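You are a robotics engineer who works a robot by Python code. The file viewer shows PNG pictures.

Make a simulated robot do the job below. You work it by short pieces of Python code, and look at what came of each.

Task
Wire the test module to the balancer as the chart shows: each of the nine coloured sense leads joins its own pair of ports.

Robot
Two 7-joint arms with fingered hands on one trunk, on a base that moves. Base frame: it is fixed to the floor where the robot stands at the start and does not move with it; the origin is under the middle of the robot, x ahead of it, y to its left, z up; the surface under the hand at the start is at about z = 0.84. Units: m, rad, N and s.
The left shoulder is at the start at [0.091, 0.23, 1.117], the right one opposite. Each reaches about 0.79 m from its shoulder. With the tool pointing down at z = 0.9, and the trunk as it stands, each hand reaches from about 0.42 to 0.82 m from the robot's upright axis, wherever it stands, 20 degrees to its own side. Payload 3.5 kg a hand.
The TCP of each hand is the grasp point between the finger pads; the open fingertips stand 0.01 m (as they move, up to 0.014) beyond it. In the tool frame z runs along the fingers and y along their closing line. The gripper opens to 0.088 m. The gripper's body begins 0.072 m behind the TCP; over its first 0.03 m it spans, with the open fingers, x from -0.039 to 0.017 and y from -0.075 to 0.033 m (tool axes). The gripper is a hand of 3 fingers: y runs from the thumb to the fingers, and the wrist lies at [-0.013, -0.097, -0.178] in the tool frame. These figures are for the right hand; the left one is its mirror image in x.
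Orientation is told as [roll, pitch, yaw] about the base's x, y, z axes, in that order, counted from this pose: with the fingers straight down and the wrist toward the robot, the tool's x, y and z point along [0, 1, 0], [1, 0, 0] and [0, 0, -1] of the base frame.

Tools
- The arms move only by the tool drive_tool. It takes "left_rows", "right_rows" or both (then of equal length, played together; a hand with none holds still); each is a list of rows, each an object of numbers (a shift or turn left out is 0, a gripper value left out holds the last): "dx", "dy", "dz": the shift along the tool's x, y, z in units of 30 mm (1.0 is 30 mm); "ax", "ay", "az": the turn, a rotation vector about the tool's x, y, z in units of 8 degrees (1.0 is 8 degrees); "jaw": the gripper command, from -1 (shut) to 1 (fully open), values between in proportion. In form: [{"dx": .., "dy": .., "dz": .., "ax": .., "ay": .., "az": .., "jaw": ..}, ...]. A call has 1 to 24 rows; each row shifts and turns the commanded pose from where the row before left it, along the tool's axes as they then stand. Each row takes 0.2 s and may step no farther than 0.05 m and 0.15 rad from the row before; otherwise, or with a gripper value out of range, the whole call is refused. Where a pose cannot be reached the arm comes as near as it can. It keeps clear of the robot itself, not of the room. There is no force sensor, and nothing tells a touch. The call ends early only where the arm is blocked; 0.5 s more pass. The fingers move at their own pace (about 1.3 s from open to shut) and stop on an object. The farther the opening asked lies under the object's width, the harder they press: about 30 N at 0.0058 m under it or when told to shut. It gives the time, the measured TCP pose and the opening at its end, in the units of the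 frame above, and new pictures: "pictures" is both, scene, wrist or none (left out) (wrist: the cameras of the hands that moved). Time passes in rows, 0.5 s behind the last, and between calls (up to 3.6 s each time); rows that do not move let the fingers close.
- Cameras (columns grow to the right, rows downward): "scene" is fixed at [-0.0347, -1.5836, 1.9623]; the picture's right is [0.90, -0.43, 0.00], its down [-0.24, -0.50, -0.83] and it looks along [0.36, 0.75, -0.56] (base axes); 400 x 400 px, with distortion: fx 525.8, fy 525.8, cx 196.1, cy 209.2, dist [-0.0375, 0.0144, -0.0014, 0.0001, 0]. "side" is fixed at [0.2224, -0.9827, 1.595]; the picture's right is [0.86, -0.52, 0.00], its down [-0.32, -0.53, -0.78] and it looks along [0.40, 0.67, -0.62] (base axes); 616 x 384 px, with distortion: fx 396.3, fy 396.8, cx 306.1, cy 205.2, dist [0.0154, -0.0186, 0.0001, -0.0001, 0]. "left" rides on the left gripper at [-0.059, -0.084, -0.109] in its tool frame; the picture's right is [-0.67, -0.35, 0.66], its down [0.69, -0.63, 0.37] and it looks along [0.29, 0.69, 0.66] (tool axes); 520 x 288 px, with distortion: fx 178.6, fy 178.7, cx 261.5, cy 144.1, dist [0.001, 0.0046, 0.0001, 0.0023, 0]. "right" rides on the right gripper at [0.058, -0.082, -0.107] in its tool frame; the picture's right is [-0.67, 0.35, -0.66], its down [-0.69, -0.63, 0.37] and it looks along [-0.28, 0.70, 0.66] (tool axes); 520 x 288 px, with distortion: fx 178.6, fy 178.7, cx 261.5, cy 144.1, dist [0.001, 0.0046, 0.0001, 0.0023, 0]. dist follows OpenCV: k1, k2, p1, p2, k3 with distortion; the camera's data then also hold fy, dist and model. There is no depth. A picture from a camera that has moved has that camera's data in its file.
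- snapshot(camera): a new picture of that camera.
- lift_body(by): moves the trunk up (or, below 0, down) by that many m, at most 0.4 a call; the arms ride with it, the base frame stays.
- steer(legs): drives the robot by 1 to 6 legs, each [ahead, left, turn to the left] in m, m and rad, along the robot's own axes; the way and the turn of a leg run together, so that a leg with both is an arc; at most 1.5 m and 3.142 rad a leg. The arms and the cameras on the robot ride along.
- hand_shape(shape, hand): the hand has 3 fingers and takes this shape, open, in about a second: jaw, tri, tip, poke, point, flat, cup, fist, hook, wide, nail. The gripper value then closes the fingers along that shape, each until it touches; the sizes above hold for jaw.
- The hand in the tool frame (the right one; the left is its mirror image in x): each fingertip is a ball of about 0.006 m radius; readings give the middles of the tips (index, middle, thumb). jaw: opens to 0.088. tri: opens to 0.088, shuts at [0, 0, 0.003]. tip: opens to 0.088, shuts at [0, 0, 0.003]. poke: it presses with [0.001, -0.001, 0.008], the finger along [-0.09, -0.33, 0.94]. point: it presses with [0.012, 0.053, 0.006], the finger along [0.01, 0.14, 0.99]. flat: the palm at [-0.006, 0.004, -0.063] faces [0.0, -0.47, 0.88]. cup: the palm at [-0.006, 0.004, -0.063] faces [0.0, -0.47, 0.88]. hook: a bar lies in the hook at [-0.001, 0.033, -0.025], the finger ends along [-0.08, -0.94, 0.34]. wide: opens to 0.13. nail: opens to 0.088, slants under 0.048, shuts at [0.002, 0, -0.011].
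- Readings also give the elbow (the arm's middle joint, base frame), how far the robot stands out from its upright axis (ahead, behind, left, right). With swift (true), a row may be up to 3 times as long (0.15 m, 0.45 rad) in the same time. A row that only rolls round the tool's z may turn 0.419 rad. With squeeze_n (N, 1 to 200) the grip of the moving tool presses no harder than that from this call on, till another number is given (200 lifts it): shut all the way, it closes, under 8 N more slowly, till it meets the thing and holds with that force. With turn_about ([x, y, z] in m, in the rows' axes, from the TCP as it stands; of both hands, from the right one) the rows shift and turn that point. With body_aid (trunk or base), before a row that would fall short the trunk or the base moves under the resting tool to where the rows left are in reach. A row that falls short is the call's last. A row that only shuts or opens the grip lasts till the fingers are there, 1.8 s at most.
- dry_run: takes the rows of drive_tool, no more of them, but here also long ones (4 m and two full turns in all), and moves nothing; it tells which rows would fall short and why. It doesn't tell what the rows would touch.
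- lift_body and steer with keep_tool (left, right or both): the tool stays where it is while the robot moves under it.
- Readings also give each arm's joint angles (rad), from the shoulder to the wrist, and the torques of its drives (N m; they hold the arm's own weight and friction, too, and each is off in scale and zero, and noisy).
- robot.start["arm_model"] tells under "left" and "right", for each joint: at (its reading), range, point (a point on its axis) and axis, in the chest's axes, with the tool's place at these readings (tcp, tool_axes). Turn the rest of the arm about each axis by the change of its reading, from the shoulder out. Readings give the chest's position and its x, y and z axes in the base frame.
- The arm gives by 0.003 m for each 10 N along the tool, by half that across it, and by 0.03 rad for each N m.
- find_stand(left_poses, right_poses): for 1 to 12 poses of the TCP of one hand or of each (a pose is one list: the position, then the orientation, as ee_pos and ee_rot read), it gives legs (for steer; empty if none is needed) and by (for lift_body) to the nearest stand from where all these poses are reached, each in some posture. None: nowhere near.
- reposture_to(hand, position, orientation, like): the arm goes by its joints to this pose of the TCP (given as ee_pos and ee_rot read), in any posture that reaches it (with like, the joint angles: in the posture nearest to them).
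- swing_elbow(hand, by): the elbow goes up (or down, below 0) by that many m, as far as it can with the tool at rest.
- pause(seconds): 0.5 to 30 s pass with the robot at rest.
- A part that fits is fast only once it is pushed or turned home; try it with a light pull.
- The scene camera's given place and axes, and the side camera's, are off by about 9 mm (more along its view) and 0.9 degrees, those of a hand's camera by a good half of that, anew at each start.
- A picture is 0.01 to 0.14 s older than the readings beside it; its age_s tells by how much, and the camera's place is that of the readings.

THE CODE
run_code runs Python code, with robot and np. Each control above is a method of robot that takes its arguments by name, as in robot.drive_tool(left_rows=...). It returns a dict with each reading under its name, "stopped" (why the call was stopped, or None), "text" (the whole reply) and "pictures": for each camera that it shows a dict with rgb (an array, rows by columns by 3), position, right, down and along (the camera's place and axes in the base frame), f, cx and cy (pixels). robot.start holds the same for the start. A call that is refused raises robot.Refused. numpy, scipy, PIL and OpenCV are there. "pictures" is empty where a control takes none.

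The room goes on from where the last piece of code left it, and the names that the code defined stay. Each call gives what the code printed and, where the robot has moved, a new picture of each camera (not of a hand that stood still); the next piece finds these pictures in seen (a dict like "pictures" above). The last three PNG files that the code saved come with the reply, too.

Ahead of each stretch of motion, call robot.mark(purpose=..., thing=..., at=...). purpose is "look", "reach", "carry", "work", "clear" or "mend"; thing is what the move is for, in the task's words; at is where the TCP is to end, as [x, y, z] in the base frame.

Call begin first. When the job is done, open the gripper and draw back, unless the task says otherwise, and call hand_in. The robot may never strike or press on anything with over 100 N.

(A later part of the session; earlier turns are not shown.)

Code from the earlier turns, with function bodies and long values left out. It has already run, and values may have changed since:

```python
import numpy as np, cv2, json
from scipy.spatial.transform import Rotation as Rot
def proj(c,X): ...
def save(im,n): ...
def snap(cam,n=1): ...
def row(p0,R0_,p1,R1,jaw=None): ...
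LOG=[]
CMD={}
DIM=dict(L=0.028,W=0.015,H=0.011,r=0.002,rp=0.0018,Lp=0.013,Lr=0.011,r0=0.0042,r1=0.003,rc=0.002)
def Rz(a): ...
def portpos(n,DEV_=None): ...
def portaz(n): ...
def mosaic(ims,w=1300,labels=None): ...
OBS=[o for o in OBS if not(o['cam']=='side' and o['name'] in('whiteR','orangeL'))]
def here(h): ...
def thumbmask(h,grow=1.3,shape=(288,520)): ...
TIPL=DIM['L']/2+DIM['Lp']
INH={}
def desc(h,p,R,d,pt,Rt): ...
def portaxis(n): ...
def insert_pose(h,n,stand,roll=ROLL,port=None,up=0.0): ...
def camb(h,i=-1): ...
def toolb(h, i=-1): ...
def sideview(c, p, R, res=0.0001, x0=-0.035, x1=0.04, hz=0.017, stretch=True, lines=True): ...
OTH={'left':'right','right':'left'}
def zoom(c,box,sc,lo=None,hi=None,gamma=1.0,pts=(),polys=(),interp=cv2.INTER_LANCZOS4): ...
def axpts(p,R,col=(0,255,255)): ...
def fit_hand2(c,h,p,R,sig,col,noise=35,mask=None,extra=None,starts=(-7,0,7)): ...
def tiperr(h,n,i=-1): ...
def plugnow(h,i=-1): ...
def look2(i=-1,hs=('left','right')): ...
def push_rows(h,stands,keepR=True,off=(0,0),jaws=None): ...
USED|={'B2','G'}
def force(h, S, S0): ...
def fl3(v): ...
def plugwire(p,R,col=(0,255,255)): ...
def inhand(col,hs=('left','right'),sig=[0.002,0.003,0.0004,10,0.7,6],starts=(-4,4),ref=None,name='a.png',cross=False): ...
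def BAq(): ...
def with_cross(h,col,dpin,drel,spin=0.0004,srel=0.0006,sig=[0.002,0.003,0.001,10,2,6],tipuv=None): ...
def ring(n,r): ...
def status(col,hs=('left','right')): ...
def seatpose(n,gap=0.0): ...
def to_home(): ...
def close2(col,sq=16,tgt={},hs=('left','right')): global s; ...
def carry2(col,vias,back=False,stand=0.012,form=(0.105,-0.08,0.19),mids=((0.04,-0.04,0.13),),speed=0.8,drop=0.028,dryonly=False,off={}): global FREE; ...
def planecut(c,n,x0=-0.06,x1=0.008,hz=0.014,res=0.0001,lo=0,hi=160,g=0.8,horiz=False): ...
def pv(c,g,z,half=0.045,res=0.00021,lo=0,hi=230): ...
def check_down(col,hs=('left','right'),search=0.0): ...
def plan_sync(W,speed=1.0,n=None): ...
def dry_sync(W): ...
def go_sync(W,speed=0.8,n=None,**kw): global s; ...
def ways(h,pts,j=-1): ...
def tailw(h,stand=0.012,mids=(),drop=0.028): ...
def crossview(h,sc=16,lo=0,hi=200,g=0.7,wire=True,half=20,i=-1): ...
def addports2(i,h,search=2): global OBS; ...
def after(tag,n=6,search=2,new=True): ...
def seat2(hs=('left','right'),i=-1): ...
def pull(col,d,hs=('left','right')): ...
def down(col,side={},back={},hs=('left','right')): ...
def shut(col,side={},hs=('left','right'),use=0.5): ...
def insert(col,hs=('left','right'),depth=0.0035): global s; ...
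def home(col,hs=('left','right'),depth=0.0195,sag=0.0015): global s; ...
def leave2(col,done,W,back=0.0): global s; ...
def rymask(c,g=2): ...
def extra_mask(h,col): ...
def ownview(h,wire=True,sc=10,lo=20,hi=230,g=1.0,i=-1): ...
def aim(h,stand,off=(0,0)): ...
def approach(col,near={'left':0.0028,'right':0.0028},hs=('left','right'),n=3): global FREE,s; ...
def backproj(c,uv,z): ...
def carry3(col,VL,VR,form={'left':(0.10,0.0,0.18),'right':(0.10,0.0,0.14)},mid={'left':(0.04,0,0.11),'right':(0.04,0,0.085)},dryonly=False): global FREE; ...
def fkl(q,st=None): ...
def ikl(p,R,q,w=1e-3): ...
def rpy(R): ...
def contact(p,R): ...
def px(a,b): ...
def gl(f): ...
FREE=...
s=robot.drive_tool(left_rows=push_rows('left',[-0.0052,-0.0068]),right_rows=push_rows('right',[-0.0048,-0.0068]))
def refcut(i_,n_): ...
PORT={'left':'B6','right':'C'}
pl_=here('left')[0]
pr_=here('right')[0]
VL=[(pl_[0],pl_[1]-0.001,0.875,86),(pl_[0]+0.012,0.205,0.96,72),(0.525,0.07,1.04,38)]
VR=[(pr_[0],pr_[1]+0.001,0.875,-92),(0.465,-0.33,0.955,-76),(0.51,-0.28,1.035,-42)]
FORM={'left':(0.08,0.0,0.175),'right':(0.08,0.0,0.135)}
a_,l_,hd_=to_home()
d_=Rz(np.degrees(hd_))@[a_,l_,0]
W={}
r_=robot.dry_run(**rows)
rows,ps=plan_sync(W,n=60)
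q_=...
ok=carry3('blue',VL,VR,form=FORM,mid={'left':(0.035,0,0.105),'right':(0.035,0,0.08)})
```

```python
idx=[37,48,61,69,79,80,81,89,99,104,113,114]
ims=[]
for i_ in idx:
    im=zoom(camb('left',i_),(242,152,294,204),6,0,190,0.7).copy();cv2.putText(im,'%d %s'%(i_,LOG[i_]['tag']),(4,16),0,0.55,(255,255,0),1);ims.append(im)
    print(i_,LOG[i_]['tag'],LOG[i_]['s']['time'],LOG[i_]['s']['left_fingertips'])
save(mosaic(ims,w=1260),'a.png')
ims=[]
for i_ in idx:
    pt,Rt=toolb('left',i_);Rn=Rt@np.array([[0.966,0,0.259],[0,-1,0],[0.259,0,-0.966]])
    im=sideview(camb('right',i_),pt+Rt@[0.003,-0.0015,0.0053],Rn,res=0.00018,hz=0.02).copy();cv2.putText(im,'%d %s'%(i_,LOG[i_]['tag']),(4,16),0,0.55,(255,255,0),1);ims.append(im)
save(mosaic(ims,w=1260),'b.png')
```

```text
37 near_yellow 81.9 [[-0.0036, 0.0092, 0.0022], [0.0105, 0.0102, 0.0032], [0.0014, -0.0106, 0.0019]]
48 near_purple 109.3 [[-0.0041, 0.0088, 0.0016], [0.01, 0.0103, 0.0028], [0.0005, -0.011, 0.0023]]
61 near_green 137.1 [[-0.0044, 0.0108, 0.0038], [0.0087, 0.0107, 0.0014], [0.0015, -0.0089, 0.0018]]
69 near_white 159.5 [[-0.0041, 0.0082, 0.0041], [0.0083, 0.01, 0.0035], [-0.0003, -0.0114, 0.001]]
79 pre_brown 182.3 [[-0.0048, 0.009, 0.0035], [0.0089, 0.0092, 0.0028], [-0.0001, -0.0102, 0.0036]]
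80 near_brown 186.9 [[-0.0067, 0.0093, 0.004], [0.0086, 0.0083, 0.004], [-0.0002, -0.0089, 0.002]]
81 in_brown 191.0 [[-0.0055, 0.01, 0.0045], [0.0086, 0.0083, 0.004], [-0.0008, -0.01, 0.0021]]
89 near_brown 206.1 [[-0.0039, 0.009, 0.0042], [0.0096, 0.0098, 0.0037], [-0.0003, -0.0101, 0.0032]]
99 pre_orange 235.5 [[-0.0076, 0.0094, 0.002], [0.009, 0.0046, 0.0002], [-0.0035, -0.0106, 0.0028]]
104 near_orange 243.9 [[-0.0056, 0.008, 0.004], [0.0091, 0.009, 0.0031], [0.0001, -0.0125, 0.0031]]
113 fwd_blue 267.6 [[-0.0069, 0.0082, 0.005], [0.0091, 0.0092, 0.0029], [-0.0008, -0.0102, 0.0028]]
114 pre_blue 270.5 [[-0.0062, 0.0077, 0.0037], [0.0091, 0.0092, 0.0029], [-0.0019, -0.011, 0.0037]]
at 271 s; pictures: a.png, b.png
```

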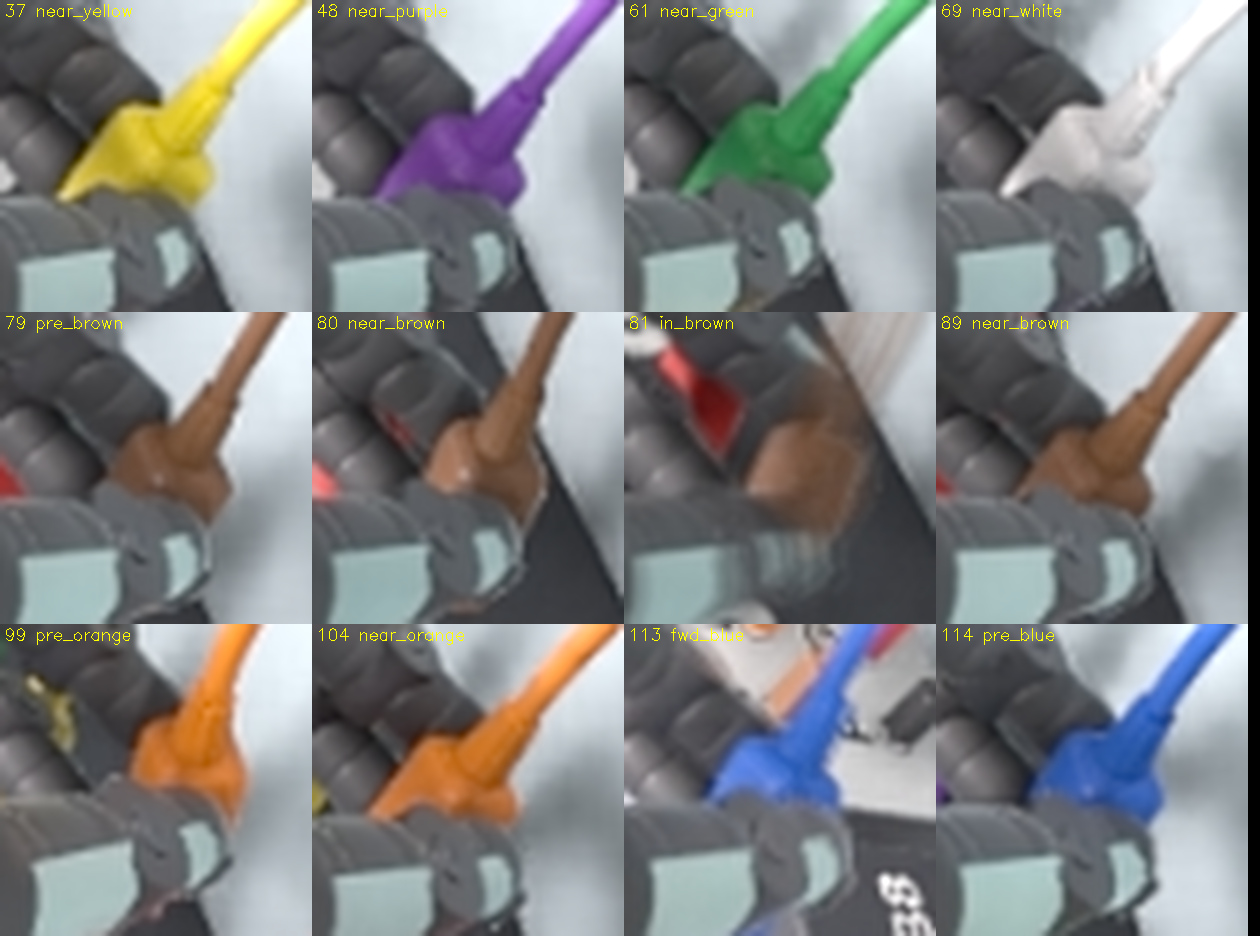

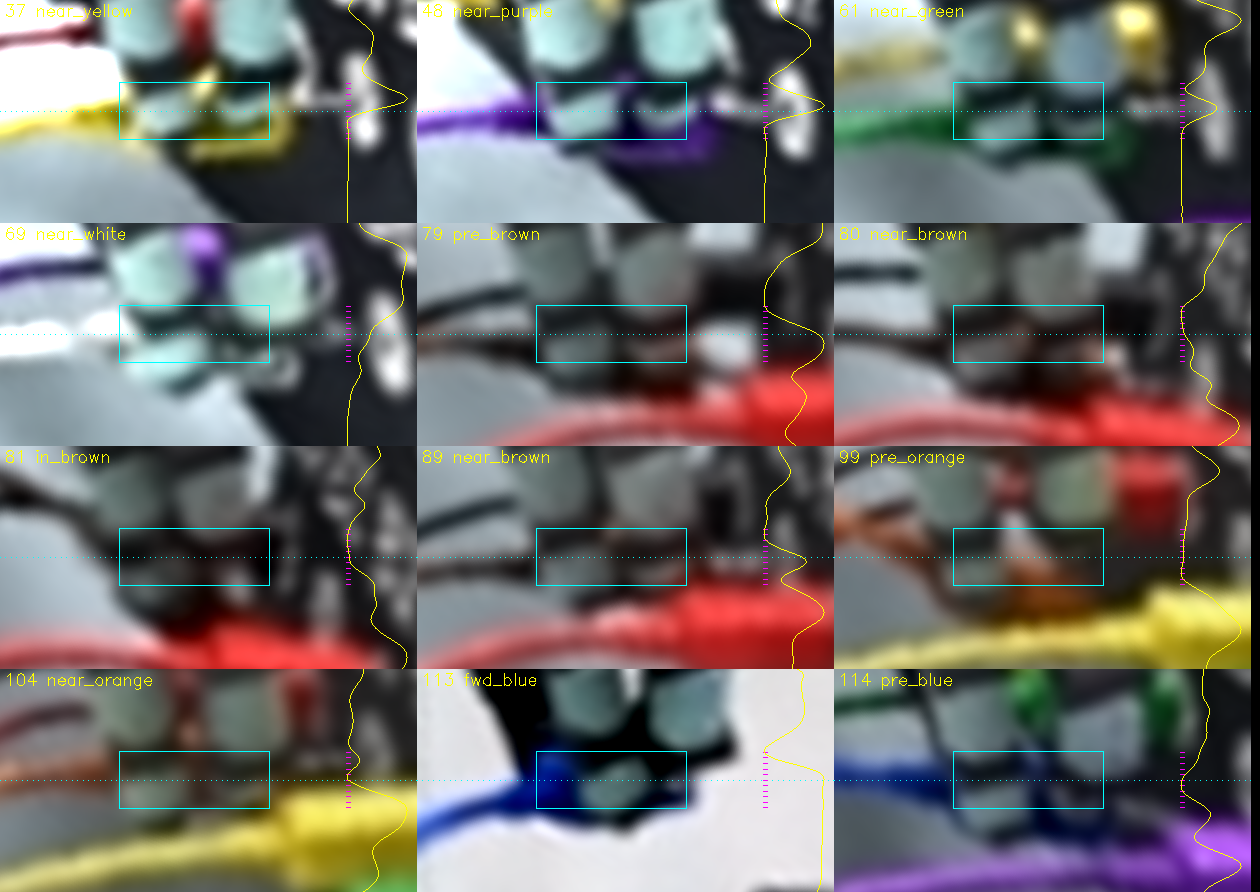

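```python
r_=robot.snapshot(camera='left');print({k:v for k,v in r_.items() if k not in('pictures',)});print({k:v for k,v in r_['pictures']['left'].items() if k!='rgb'})
cl_=snap('left',10);cr_=snap('right',10)
A_=LOG[114]['raw']['left']['f32'];B_=cl_['f32'];print('diff',np.abs(A_-B_)[160:200,250:295].mean(),np.abs(A_-B_)[20:60,20:60].mean())
ims=[zoom(LOG[114]['raw']['left'],(242,152,294,204),10,0,190,0.7),zoom(cl_,(242,152,294,204),10,0,190,0.7)]
p,R=plugnow('left');uu=proj(camb('right'),p+R[:,0]*0.01)
ims+=[zoom(c_,(uu[0]-20,uu[1]-20,uu[0]+20,uu[1]+20),13,0,200,0.7) for c_ in(LOG[114]['raw']['right'],cr_)]
save(mosaic(ims,w=1100),'a.png')
```

```text
{'stopped': None, 'text': 'taken', 'taken': ''}
{'position': array([0.7497, 0.0491, 0.9776]), 'right': array([-0.4936,  0.2678, -0.8274]), 'down': array([ 0.7274,  0.6487, -0.2239]), 'along': array([ 0.4767, -0.7124, -0.515 ]), 'f': 178.6, 'cx': 261.5, 'cy': 144.1, 'fy': 178.7, 'dist': array([0.001 , 0.0046, 0.0001, 0.0023, 0.    ]), 'model': 'radial', 'age_s': 0.052}
diff 2.900889 5.781021
at 271 s; pictures: a.png
```

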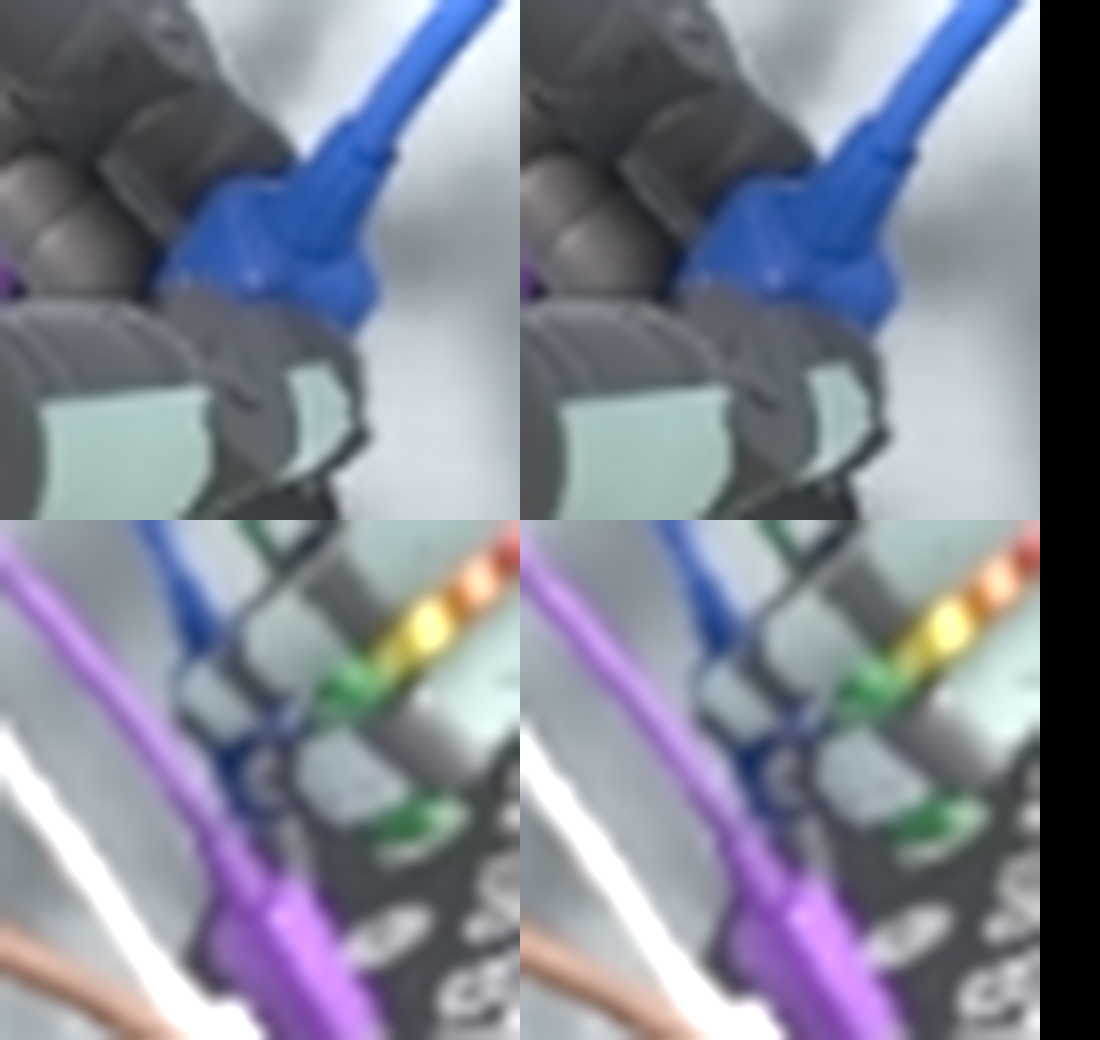

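```python
with_cross('left','blue',-0.7,0.0,sig=[0.002,0.003,0.002,10,8,8])
with_cross('right','blue',-1.1,-1.6,spin=0.0007,sig=[0.002,0.003,0.0015,10,4,6])
W={h:[(*toolb(h),-1),(*aim(h,0.003),-1),(*aim(h,-0.02),-1)] for h in('left','right')}
if dry_sync(W):
    approach('blue',near={'left':0.0035,'right':0.003});print(s['time'],s['left_fingertips'])
```

```text
left x [ 0.29 -0.21 -0.19 -1.36  0.81 -0.79 -0.  ] tipsd [0.63 0.88 0.42] rms 3.3 in tool [ 2.6 -1.6  8.3] [0.92  0.049 0.39 ] tip [27.8 -0.2 18.9]
left B6 tip along/left/up mm [-12.33   0.67  -6.83] axis yaw/pitch deg [ 2.2 -7.9]
right x [ 0.97  0.99 -1.2   1.75 -0.46 -0.13 -0.05] tipsd [0.59 1.03 0.76] rms 3.8 in tool [-4.6 -0.4  6.3] [-0.963  0.026  0.268] tip [-31.    0.3  13.7]
right C tip along/left/up mm [-11.     0.17   0.18] axis yaw/pitch deg [ 1.2 -0.4]
every row is in reach
separation [0.232 0.232 0.232 0.232 0.232 0.231 0.231 0.231 0.231 0.231 0.231 0.231 0.231 0.231 0.231 0.231 0.232 0.232 0.232 0.232 0.232 0.232 0.232 0.233 0.233]
rows 3 stopped None
115 near_blue left fused [ 0.8464 -0.0369  0.8953] err mm [-0.2 -0.5  0.5] mrad [1. 0. 2.]
115 near_blue right fused [ 0.8325 -0.2619  0.9368] err mm [-0.2  1.2 -2.5] mrad [-2.  6.  0.]
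ports left B6(-0.3,-0.6)
ports right C(-0.3,-0.4)
left B6 tip along/left/up mm [-3.51 -0.04  0.27] axis yaw/pitch deg [ 0.1 -0. ]
right C tip along/left/up mm [-2.98  0.93 -2.47] axis yaw/pitch deg [ 0.  -0.3]
271.5 [[-0.0061, 0.0084, 0.0034], [0.0091, 0.0092, 0.0029], [-0.0016, -0.0116, 0.0037]]
at 272 s; pictures: scene, right, left, side, a.png
```

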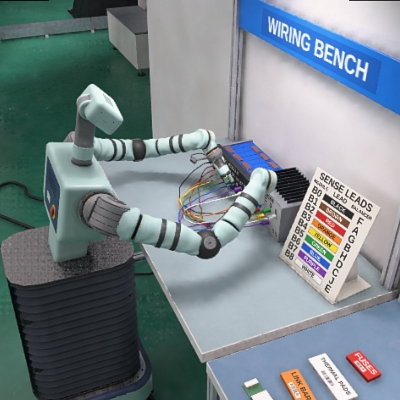

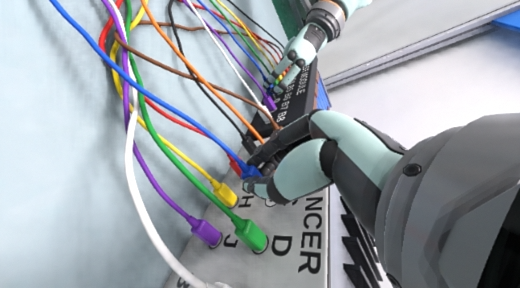

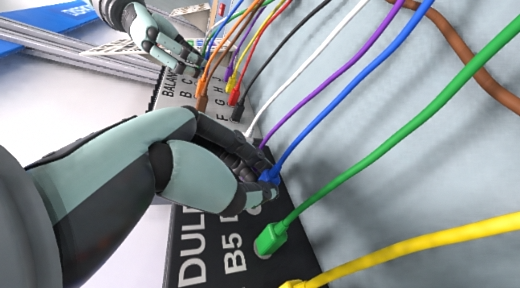

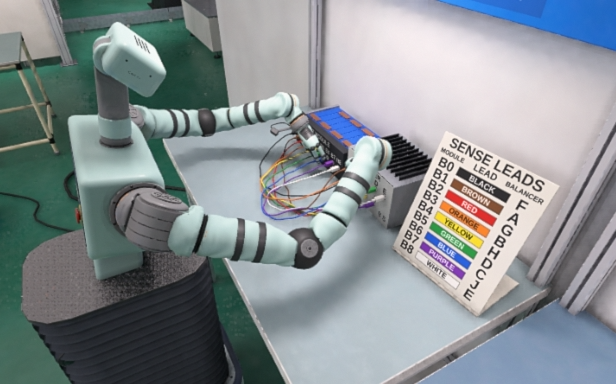

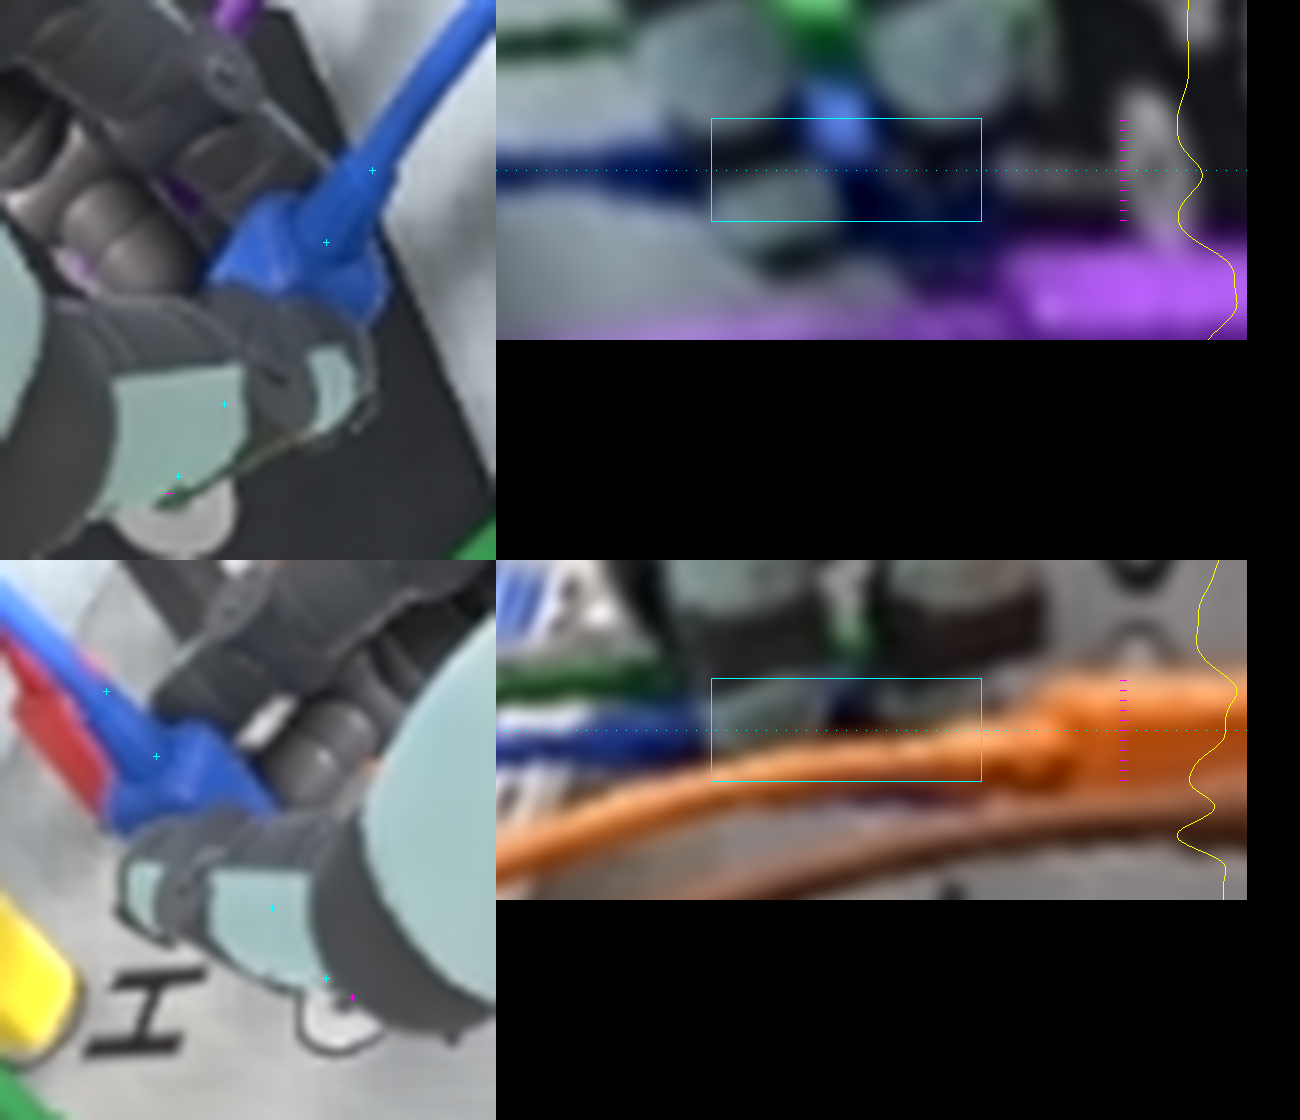

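```python
with_cross('left','blue',-1.1,-0.2,sig=[0.002,0.003,0.002,10,8,8])
e_=tiperr('left','B6')
rl_=push_rows('left',[0.002,0.0003,-0.002,-0.0048],off=(0,0.0004))
rr_=push_rows('right',[0.0026,0.0022,0.002,0.002],off=(0.0002,-0.0005))
s=robot.drive_tool(left_rows=rl_,right_rows=rr_);USED.add('B6');after('in_blue')
for h in PORT: print(h,'force',force(h,s,FREE).round(1),s[h+'_fingertips'])
print(s['time']);save(look2(),'a.png')
```

```text
left x [ 0.05 -0.65 -0.39  2.04  0.9  -1.16  0.14] tipsd [0.63 0.84 0.43] rms 3.5 in tool [ 2.5 -0.9  8.6] [0.913 0.07  0.402] tip [27.5  1.  19.6]
left B6 tip along/left/up mm [-3.46 -1.36 -0.32] axis yaw/pitch deg [-1.2 -0.7]
left B6 tip along/left/up mm [-3.46 -1.36 -0.32] axis yaw/pitch deg [-1.2 -0.7]
116 in_blue left fused [ 0.8545 -0.0359  0.8963] err mm [-0.4 -0.3  0.5] mrad [ 0. -0. -2.]
116 in_blue right fused [ 0.8334 -0.2624  0.9392] err mm [-0.3  0.6  0.2] mrad [-0. -1.  0.]
ports left 
ports right 
left B6 tip along/left/up mm [ 4.39 -0.38  0.92] axis yaw/pitch deg [-1.3 -0.7]
right C tip along/left/up mm [-2.33  0.77 -0.26] axis yaw/pitch deg [ 0.  -0.3]
left force [ 4.4 -0.5 -1.5] [[-0.0061, 0.0084, 0.0034], [0.0091, 0.0092, 0.0029], [-0.0024, -0.0112, 0.0028]]
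right force [ 0.1  0.  -0.2] [[0.0059, 0.0093, 0.0024], [-0.0092, 0.0097, 0.0031], [0.0, -0.0109, 0.0019]]
272.7
at 273 s; pictures: scene, left, side, a.png
```

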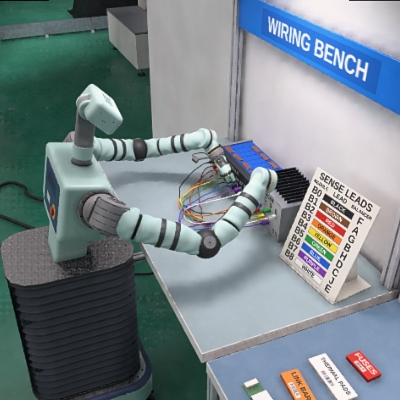

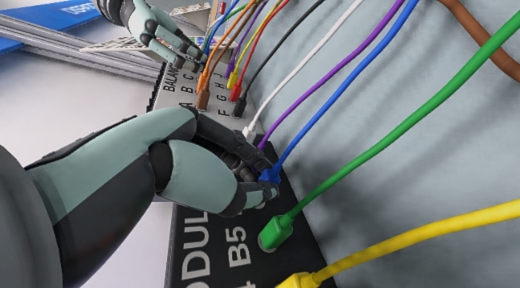

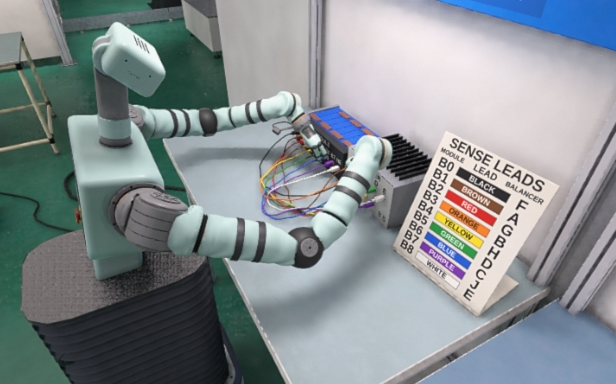

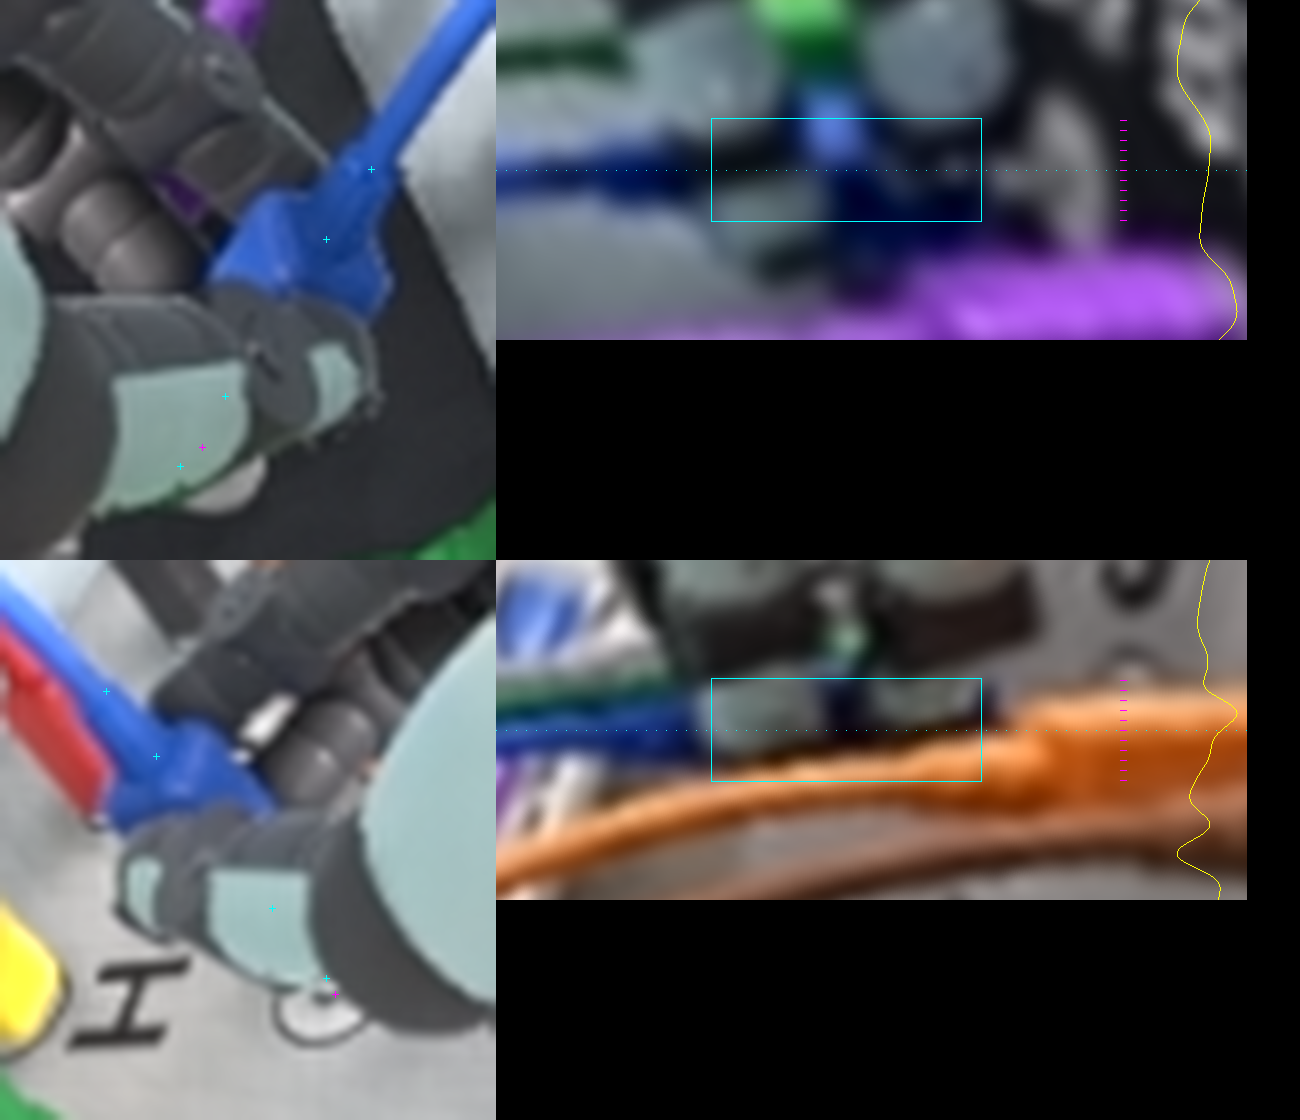

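```python
ims=[]
for i_ in(114,115,116):
    p,R=plugnow('right',i_);c=camb('right',i_);uu=proj(c,portpos('C'))
    ims.append(zoom(c,(uu[0]-11,uu[1]-12,uu[0]+11,uu[1]+10),19,20,240,1.0,pts=[(p+R[:,0]*(TIPL-0.0015),(0,255,255)),(portpos('C'),(255,0,255))],polys=[(ring('C',0.0082),(255,0,255)),(ring('C',0.002),(255,0,255)),([p+R[:,0]*0.0135,p+R[:,0]*TIPL],(255,0,0))]))
c=camb('right',104);uu=proj(c,portpos('B'));ims.append(zoom(c,(uu[0]-11,uu[1]-12,uu[0]+11,uu[1]+10),19,20,240,1.0,polys=[(ring('B',0.0082),(255,0,255)),(ring('B',0.002),(255,0,255))]))
c=camb('right',104);uu=proj(c,portpos('C'));ims.append(zoom(c,(uu[0]-14,uu[1]-14,uu[0]+14,uu[1]+14),15,20,240,1.0,polys=[(ring('C',0.0082),(255,0,255)),(ring('C',0.002),(255,0,255))]))
ims.append(crossview('right',sc=10,lo=0,hi=230,g=0.9))
save(mosaic(ims),'a.png')
```

```text
at 273 s; pictures: a.png
```

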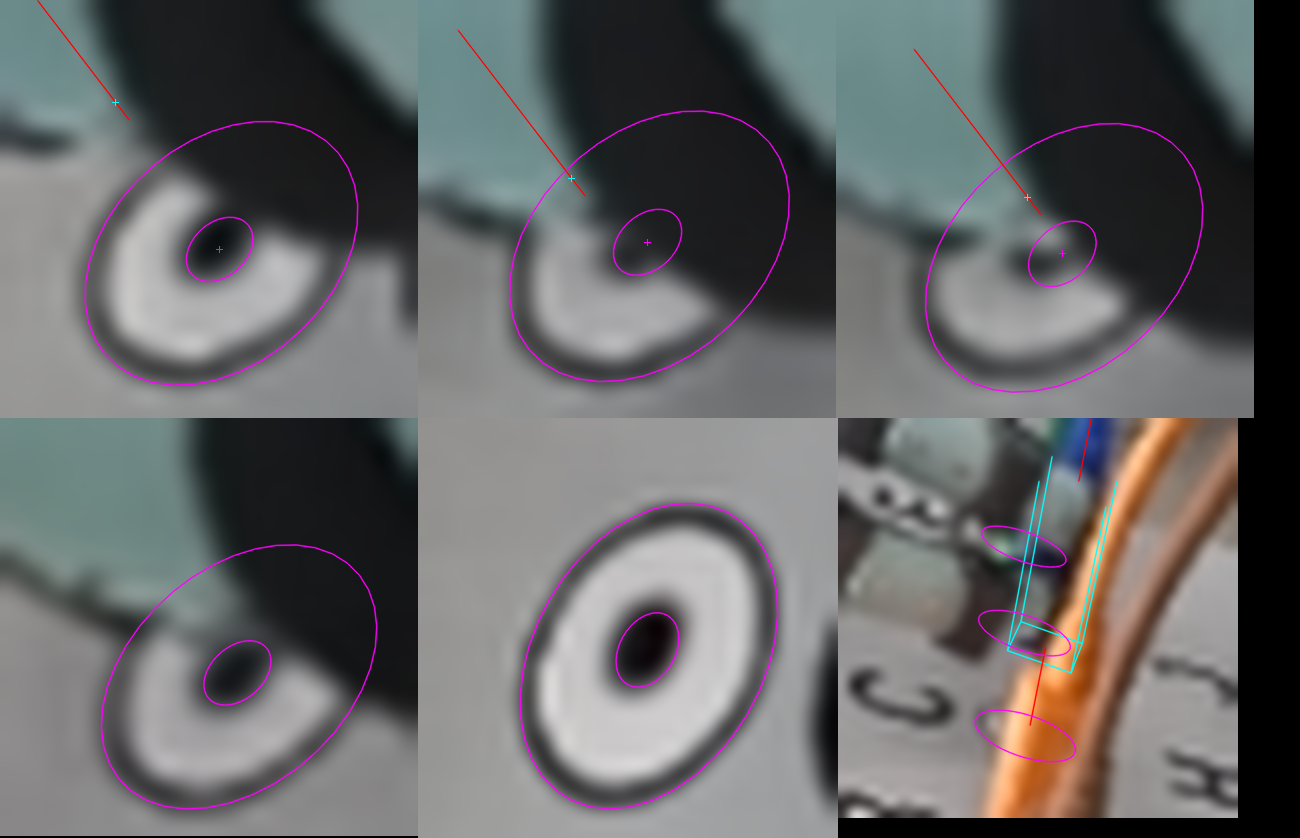

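```python
uu=proj(camb('right'),portpos('C'))
OBS.append(dict(i=len(LOG)-1,cam='right',name='C',uv=uu+[-0.8,-0.7],sig=0.25));BAq()
e_=tiperr('right','C');tiperr('left','B6')
rl_=push_rows('left',[-0.0052,-0.0062,-0.0072,-0.0082],off=(0,0.0002))
rr_=push_rows('right',[0.0012,0.0,-0.002,-0.0048],off=(0,0.0001))
s=robot.drive_tool(left_rows=rl_,right_rows=rr_);USED.add('C');after('in2_blue')
for h in PORT: print(h,'force',force(h,s,FREE).round(1),s[h+'_fingertips'])
print(s['time']);save(look2(),'a.png')
```

```text
right C tip along/left/up mm [-1.7   0.48  0.26] axis yaw/pitch deg [ 0.  -0.3]
left B6 tip along/left/up mm [ 4.39 -0.38  0.92] axis yaw/pitch deg [-1.3 -0.7]
117 in2_blue left fused [ 0.8592 -0.0364  0.8949] err mm [ 0.8 -0.7 -0.7] mrad [-1. -0. -2.]
117 in2_blue right fused [ 0.8388 -0.2632  0.9402] err mm [-1.6  0.6  0.7] mrad [ 1.  1. -0.]
ports left 
ports right 
left B6 tip along/left/up mm [ 9.08 -0.79 -0.48] axis yaw/pitch deg [-1.4 -0.7]
right C tip along/left/up mm [3.09 0.44 0.75] axis yaw/pitch deg [ 0.  -0.3]
left force [ 6.2  1.1 -1.8] [[-0.0061, 0.0084, 0.0034], [0.0089, 0.0102, 0.003], [-0.0024, -0.0112, 0.0028]]
right force [ 3.  -0.2  0.7] [[0.0076, 0.0092, 0.0029], [-0.0092, 0.0097, 0.0031], [0.0, -0.0109, 0.0019]]
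273.9
at 274 s; pictures: scene, right, left, side, a.png
```

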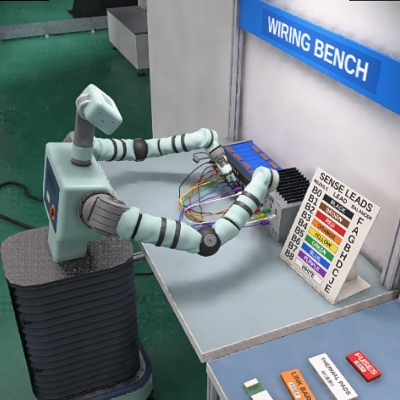

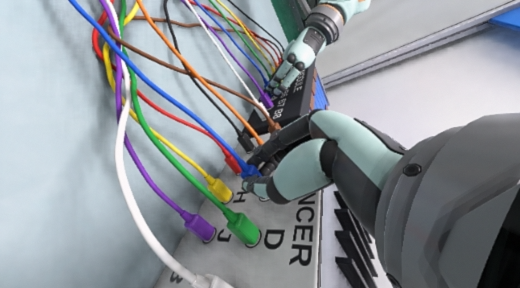

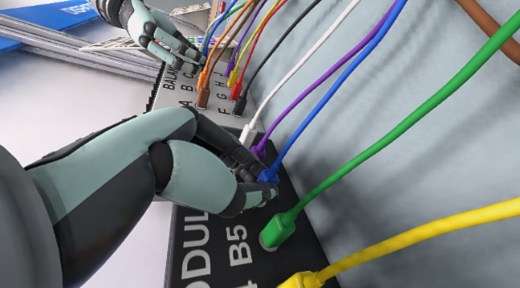

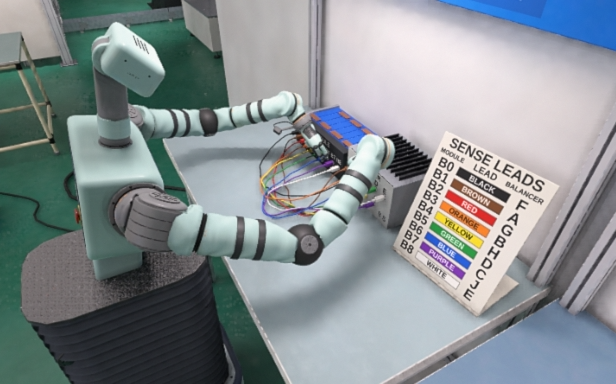

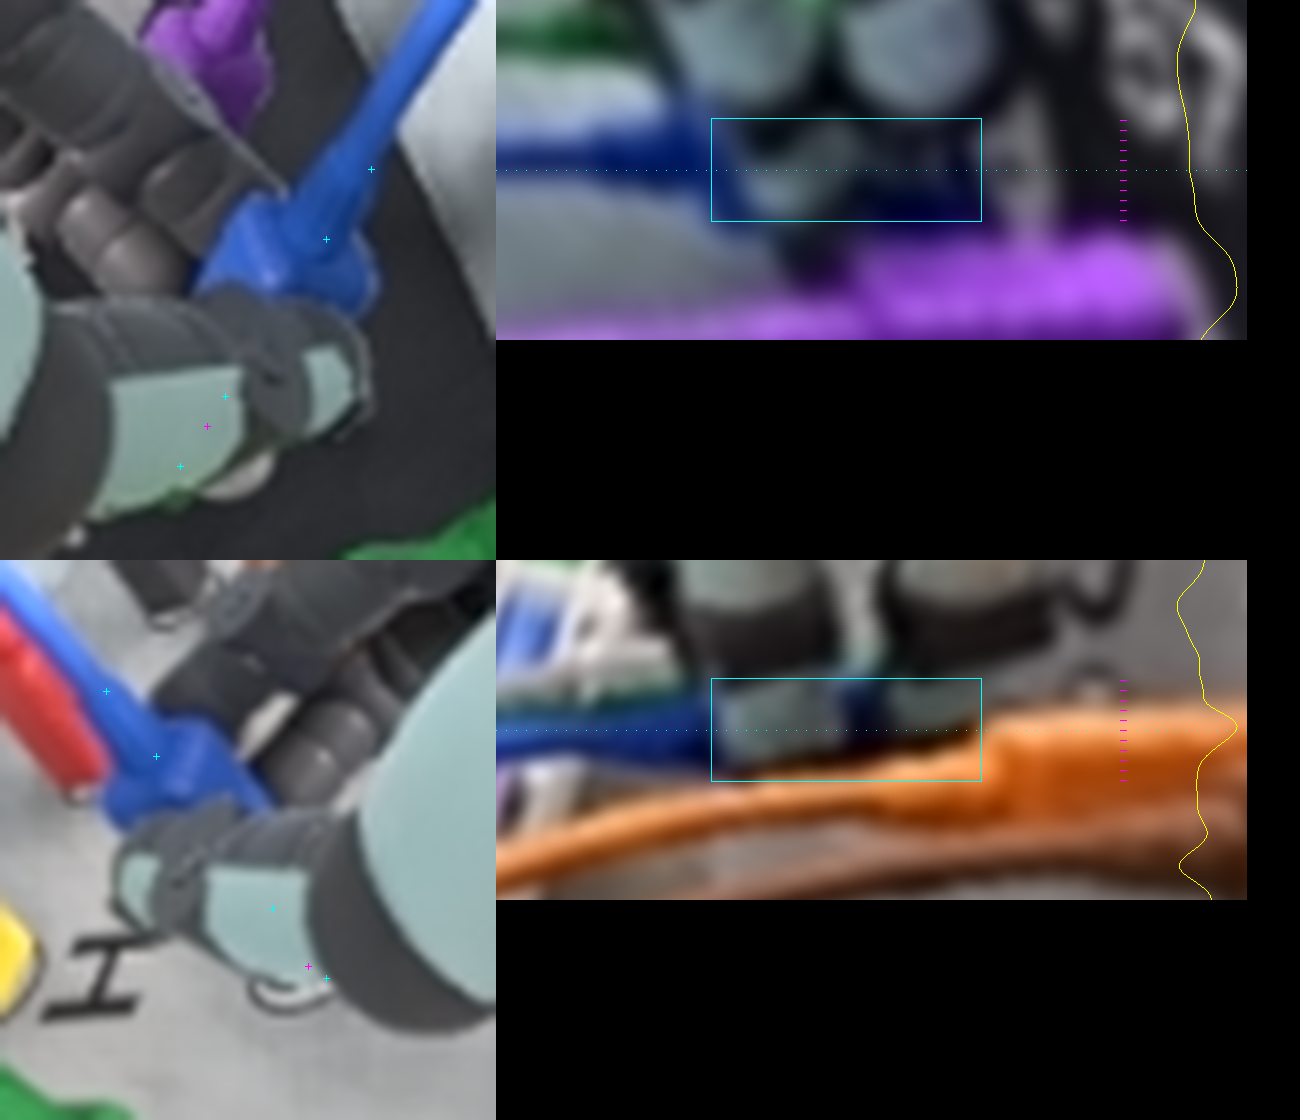

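```python
ims=[]
for h,g0 in(('left',0.0065),('right',0.0108)):
    n_=PORT[h];pt,Rt=toolb(h);Rp=plugnow(h)[1];roll_=np.degrees(np.arctan2(Rp[2,1],Rp[2,2]))
    R=Rz(portaz(n_))@Rot.from_euler('x',roll_,degrees=True).as_matrix();p=portpos(n_)-R[:,0]*(DIM['L']/2+g0)
    p,R,d=fit_hand2(camb(h),h,p,R,[0.003,0.0006,0.0006,15,3,3],'blue',starts=(0,),mask=thumbmask(h));desc(h,p,R,d,pt,Rt)
    print(h,'roll',roll_,'gap',(portpos(n_)-p)@portaxis(n_)-DIM['L']/2)
    ims.append(zoom(camb(h),(236,146,298,212) if h=='left' else (228,146,286,212),8,0,190,0.7,pts=axpts(p,R),polys=plugwire(p,R)))
    ims.append(planecut(camb(OTH[h]),n_,hi=200))
    if h=='left': NEWL=(Rt.T@(p-pt),Rt.T@R)
save(mosaic(ims),'a.png')
```

```text
left x [ 1.74 -0.27  0.55 -1.06  1.22  0.86  0.26] tipsd [0.8  0.99 1.19] rms 2.9 in tool [ 2.8 -0.8  7.9] [0.911 0.033 0.411] tip [27.8  0.2 19.2]
left roll -8.58849657690291 gap 0.004756985478782226
right x [-0.45  0.17  0.12  0.22  0.45  0.23  0.07] tipsd [0.66 0.99 1.21] rms 3.9 in tool [-4.  -0.7  6.9] [-0.962  0.031  0.27 ] tip [-30.4   0.1  14.3]
right roll 9.23033035882988 gap 0.011252601998532898
at 274 s; pictures: a.png
```

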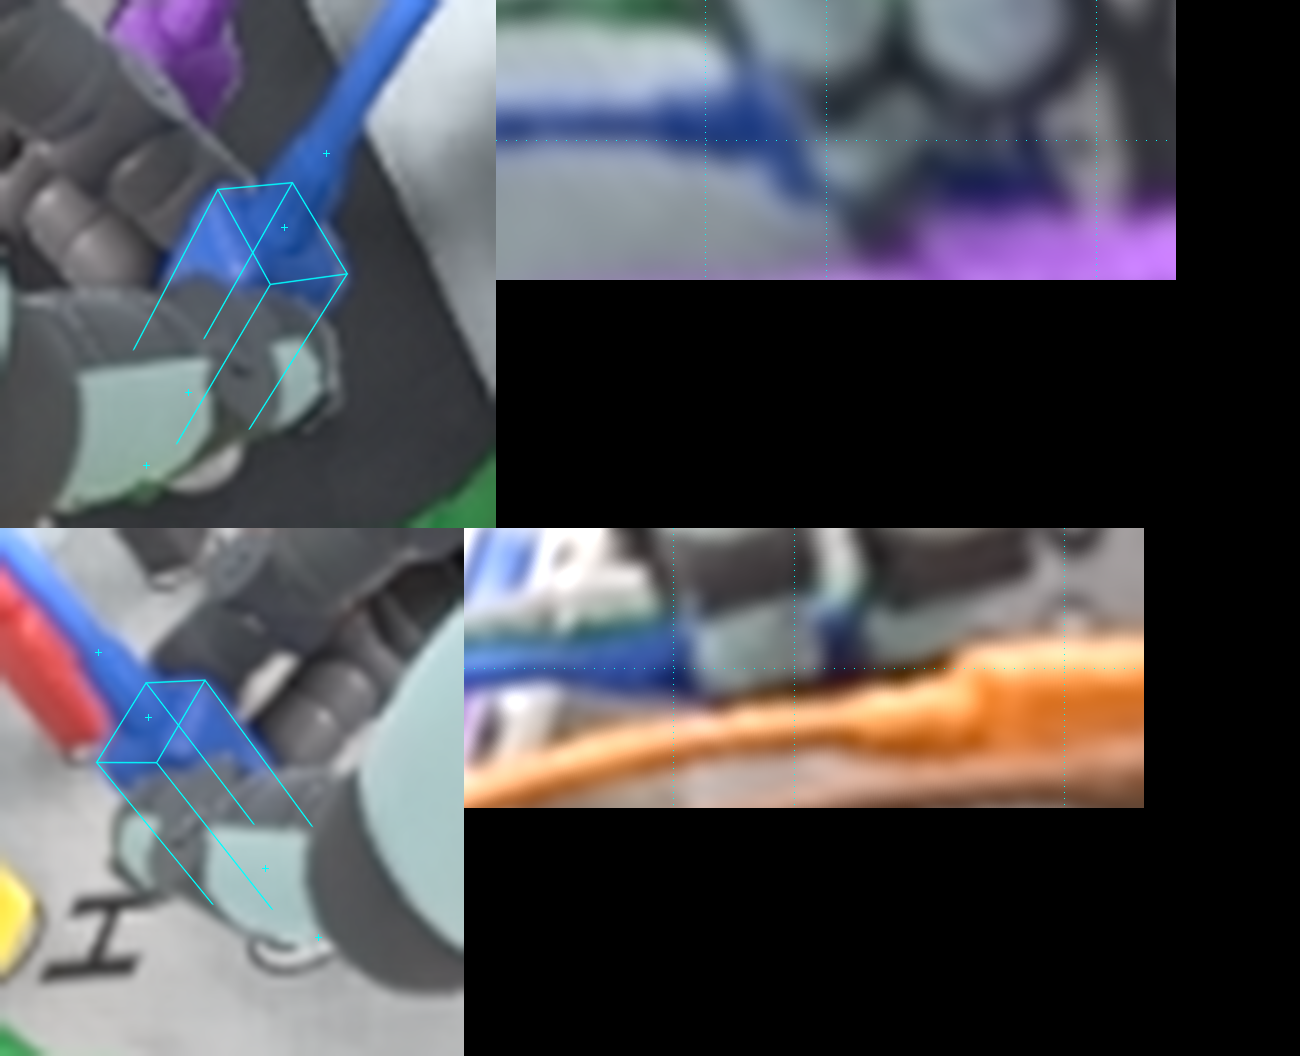

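```python
p,R=toolb('left');pc,Rc=INH['left'];tip=pc+Rc[:,0]*TIPL;rl_=[]
for d_,dz_ in zip([0.0105,0.0135,0.0165,0.019,0.0205],[0.5,0.9,1,1,1]):
    q=portpos('B6')+Rz(portaz('B6'))@[d_,-0.0004,-0.0005-0.002*dz_]-R@tip;rl_.append(row(p,R,q,R,-1));p=q
CMD['left']=(p,R,-1)
rr_=push_rows('right',[-0.004,-0.005,-0.006,-0.007,-0.0072],off=(0.0002,0.0002))
s=robot.drive_tool(left_rows=rl_,right_rows=rr_,squeeze_n=200);after('homeL_blue')
r_=status('blue',hs=('left',));print('right force',force('right',s,FREE).round(1),s['right_fingertips'])
save(seat2(),'a.png');save(look2(),'b.png')
```

```text
118 homeL_blue left fused [ 0.8664 -0.0358  0.8949] err mm [-4.2  0.9  2. ] mrad [ 4. -2.  3.]
118 homeL_blue right fused [ 0.8423 -0.264   0.9411] err mm [-0.5 -0.1  1.5] mrad [ 2. -2.  4.]
ports left 
ports right 
left B6 tip along/left/up mm [16.31  0.38 -0.41] axis yaw/pitch deg [-1.2 -0.6]
right C tip along/left/up mm [6.69 0.22 1.71] axis yaw/pitch deg [ 0.3 -0.2]
left force [17.3  2.6 -3.6] [[-0.0065, 0.0084, 0.0036], [0.0063, 0.0103, 0.0028], [-0.0021, -0.0087, 0.0021]]
B6 gap mm -0.62 [ 0.1 -0.1  7.6 -0.5 -0.4] roll -2 rms 3.8
right force [ 1.4 -3.1  1.3] [[0.005, 0.0089, 0.0029], [-0.0092, 0.0097, 0.0031], [0.0012, -0.0108, 0.0022]]
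at 276 s; pictures: scene, left, side, a.png, b.png
```

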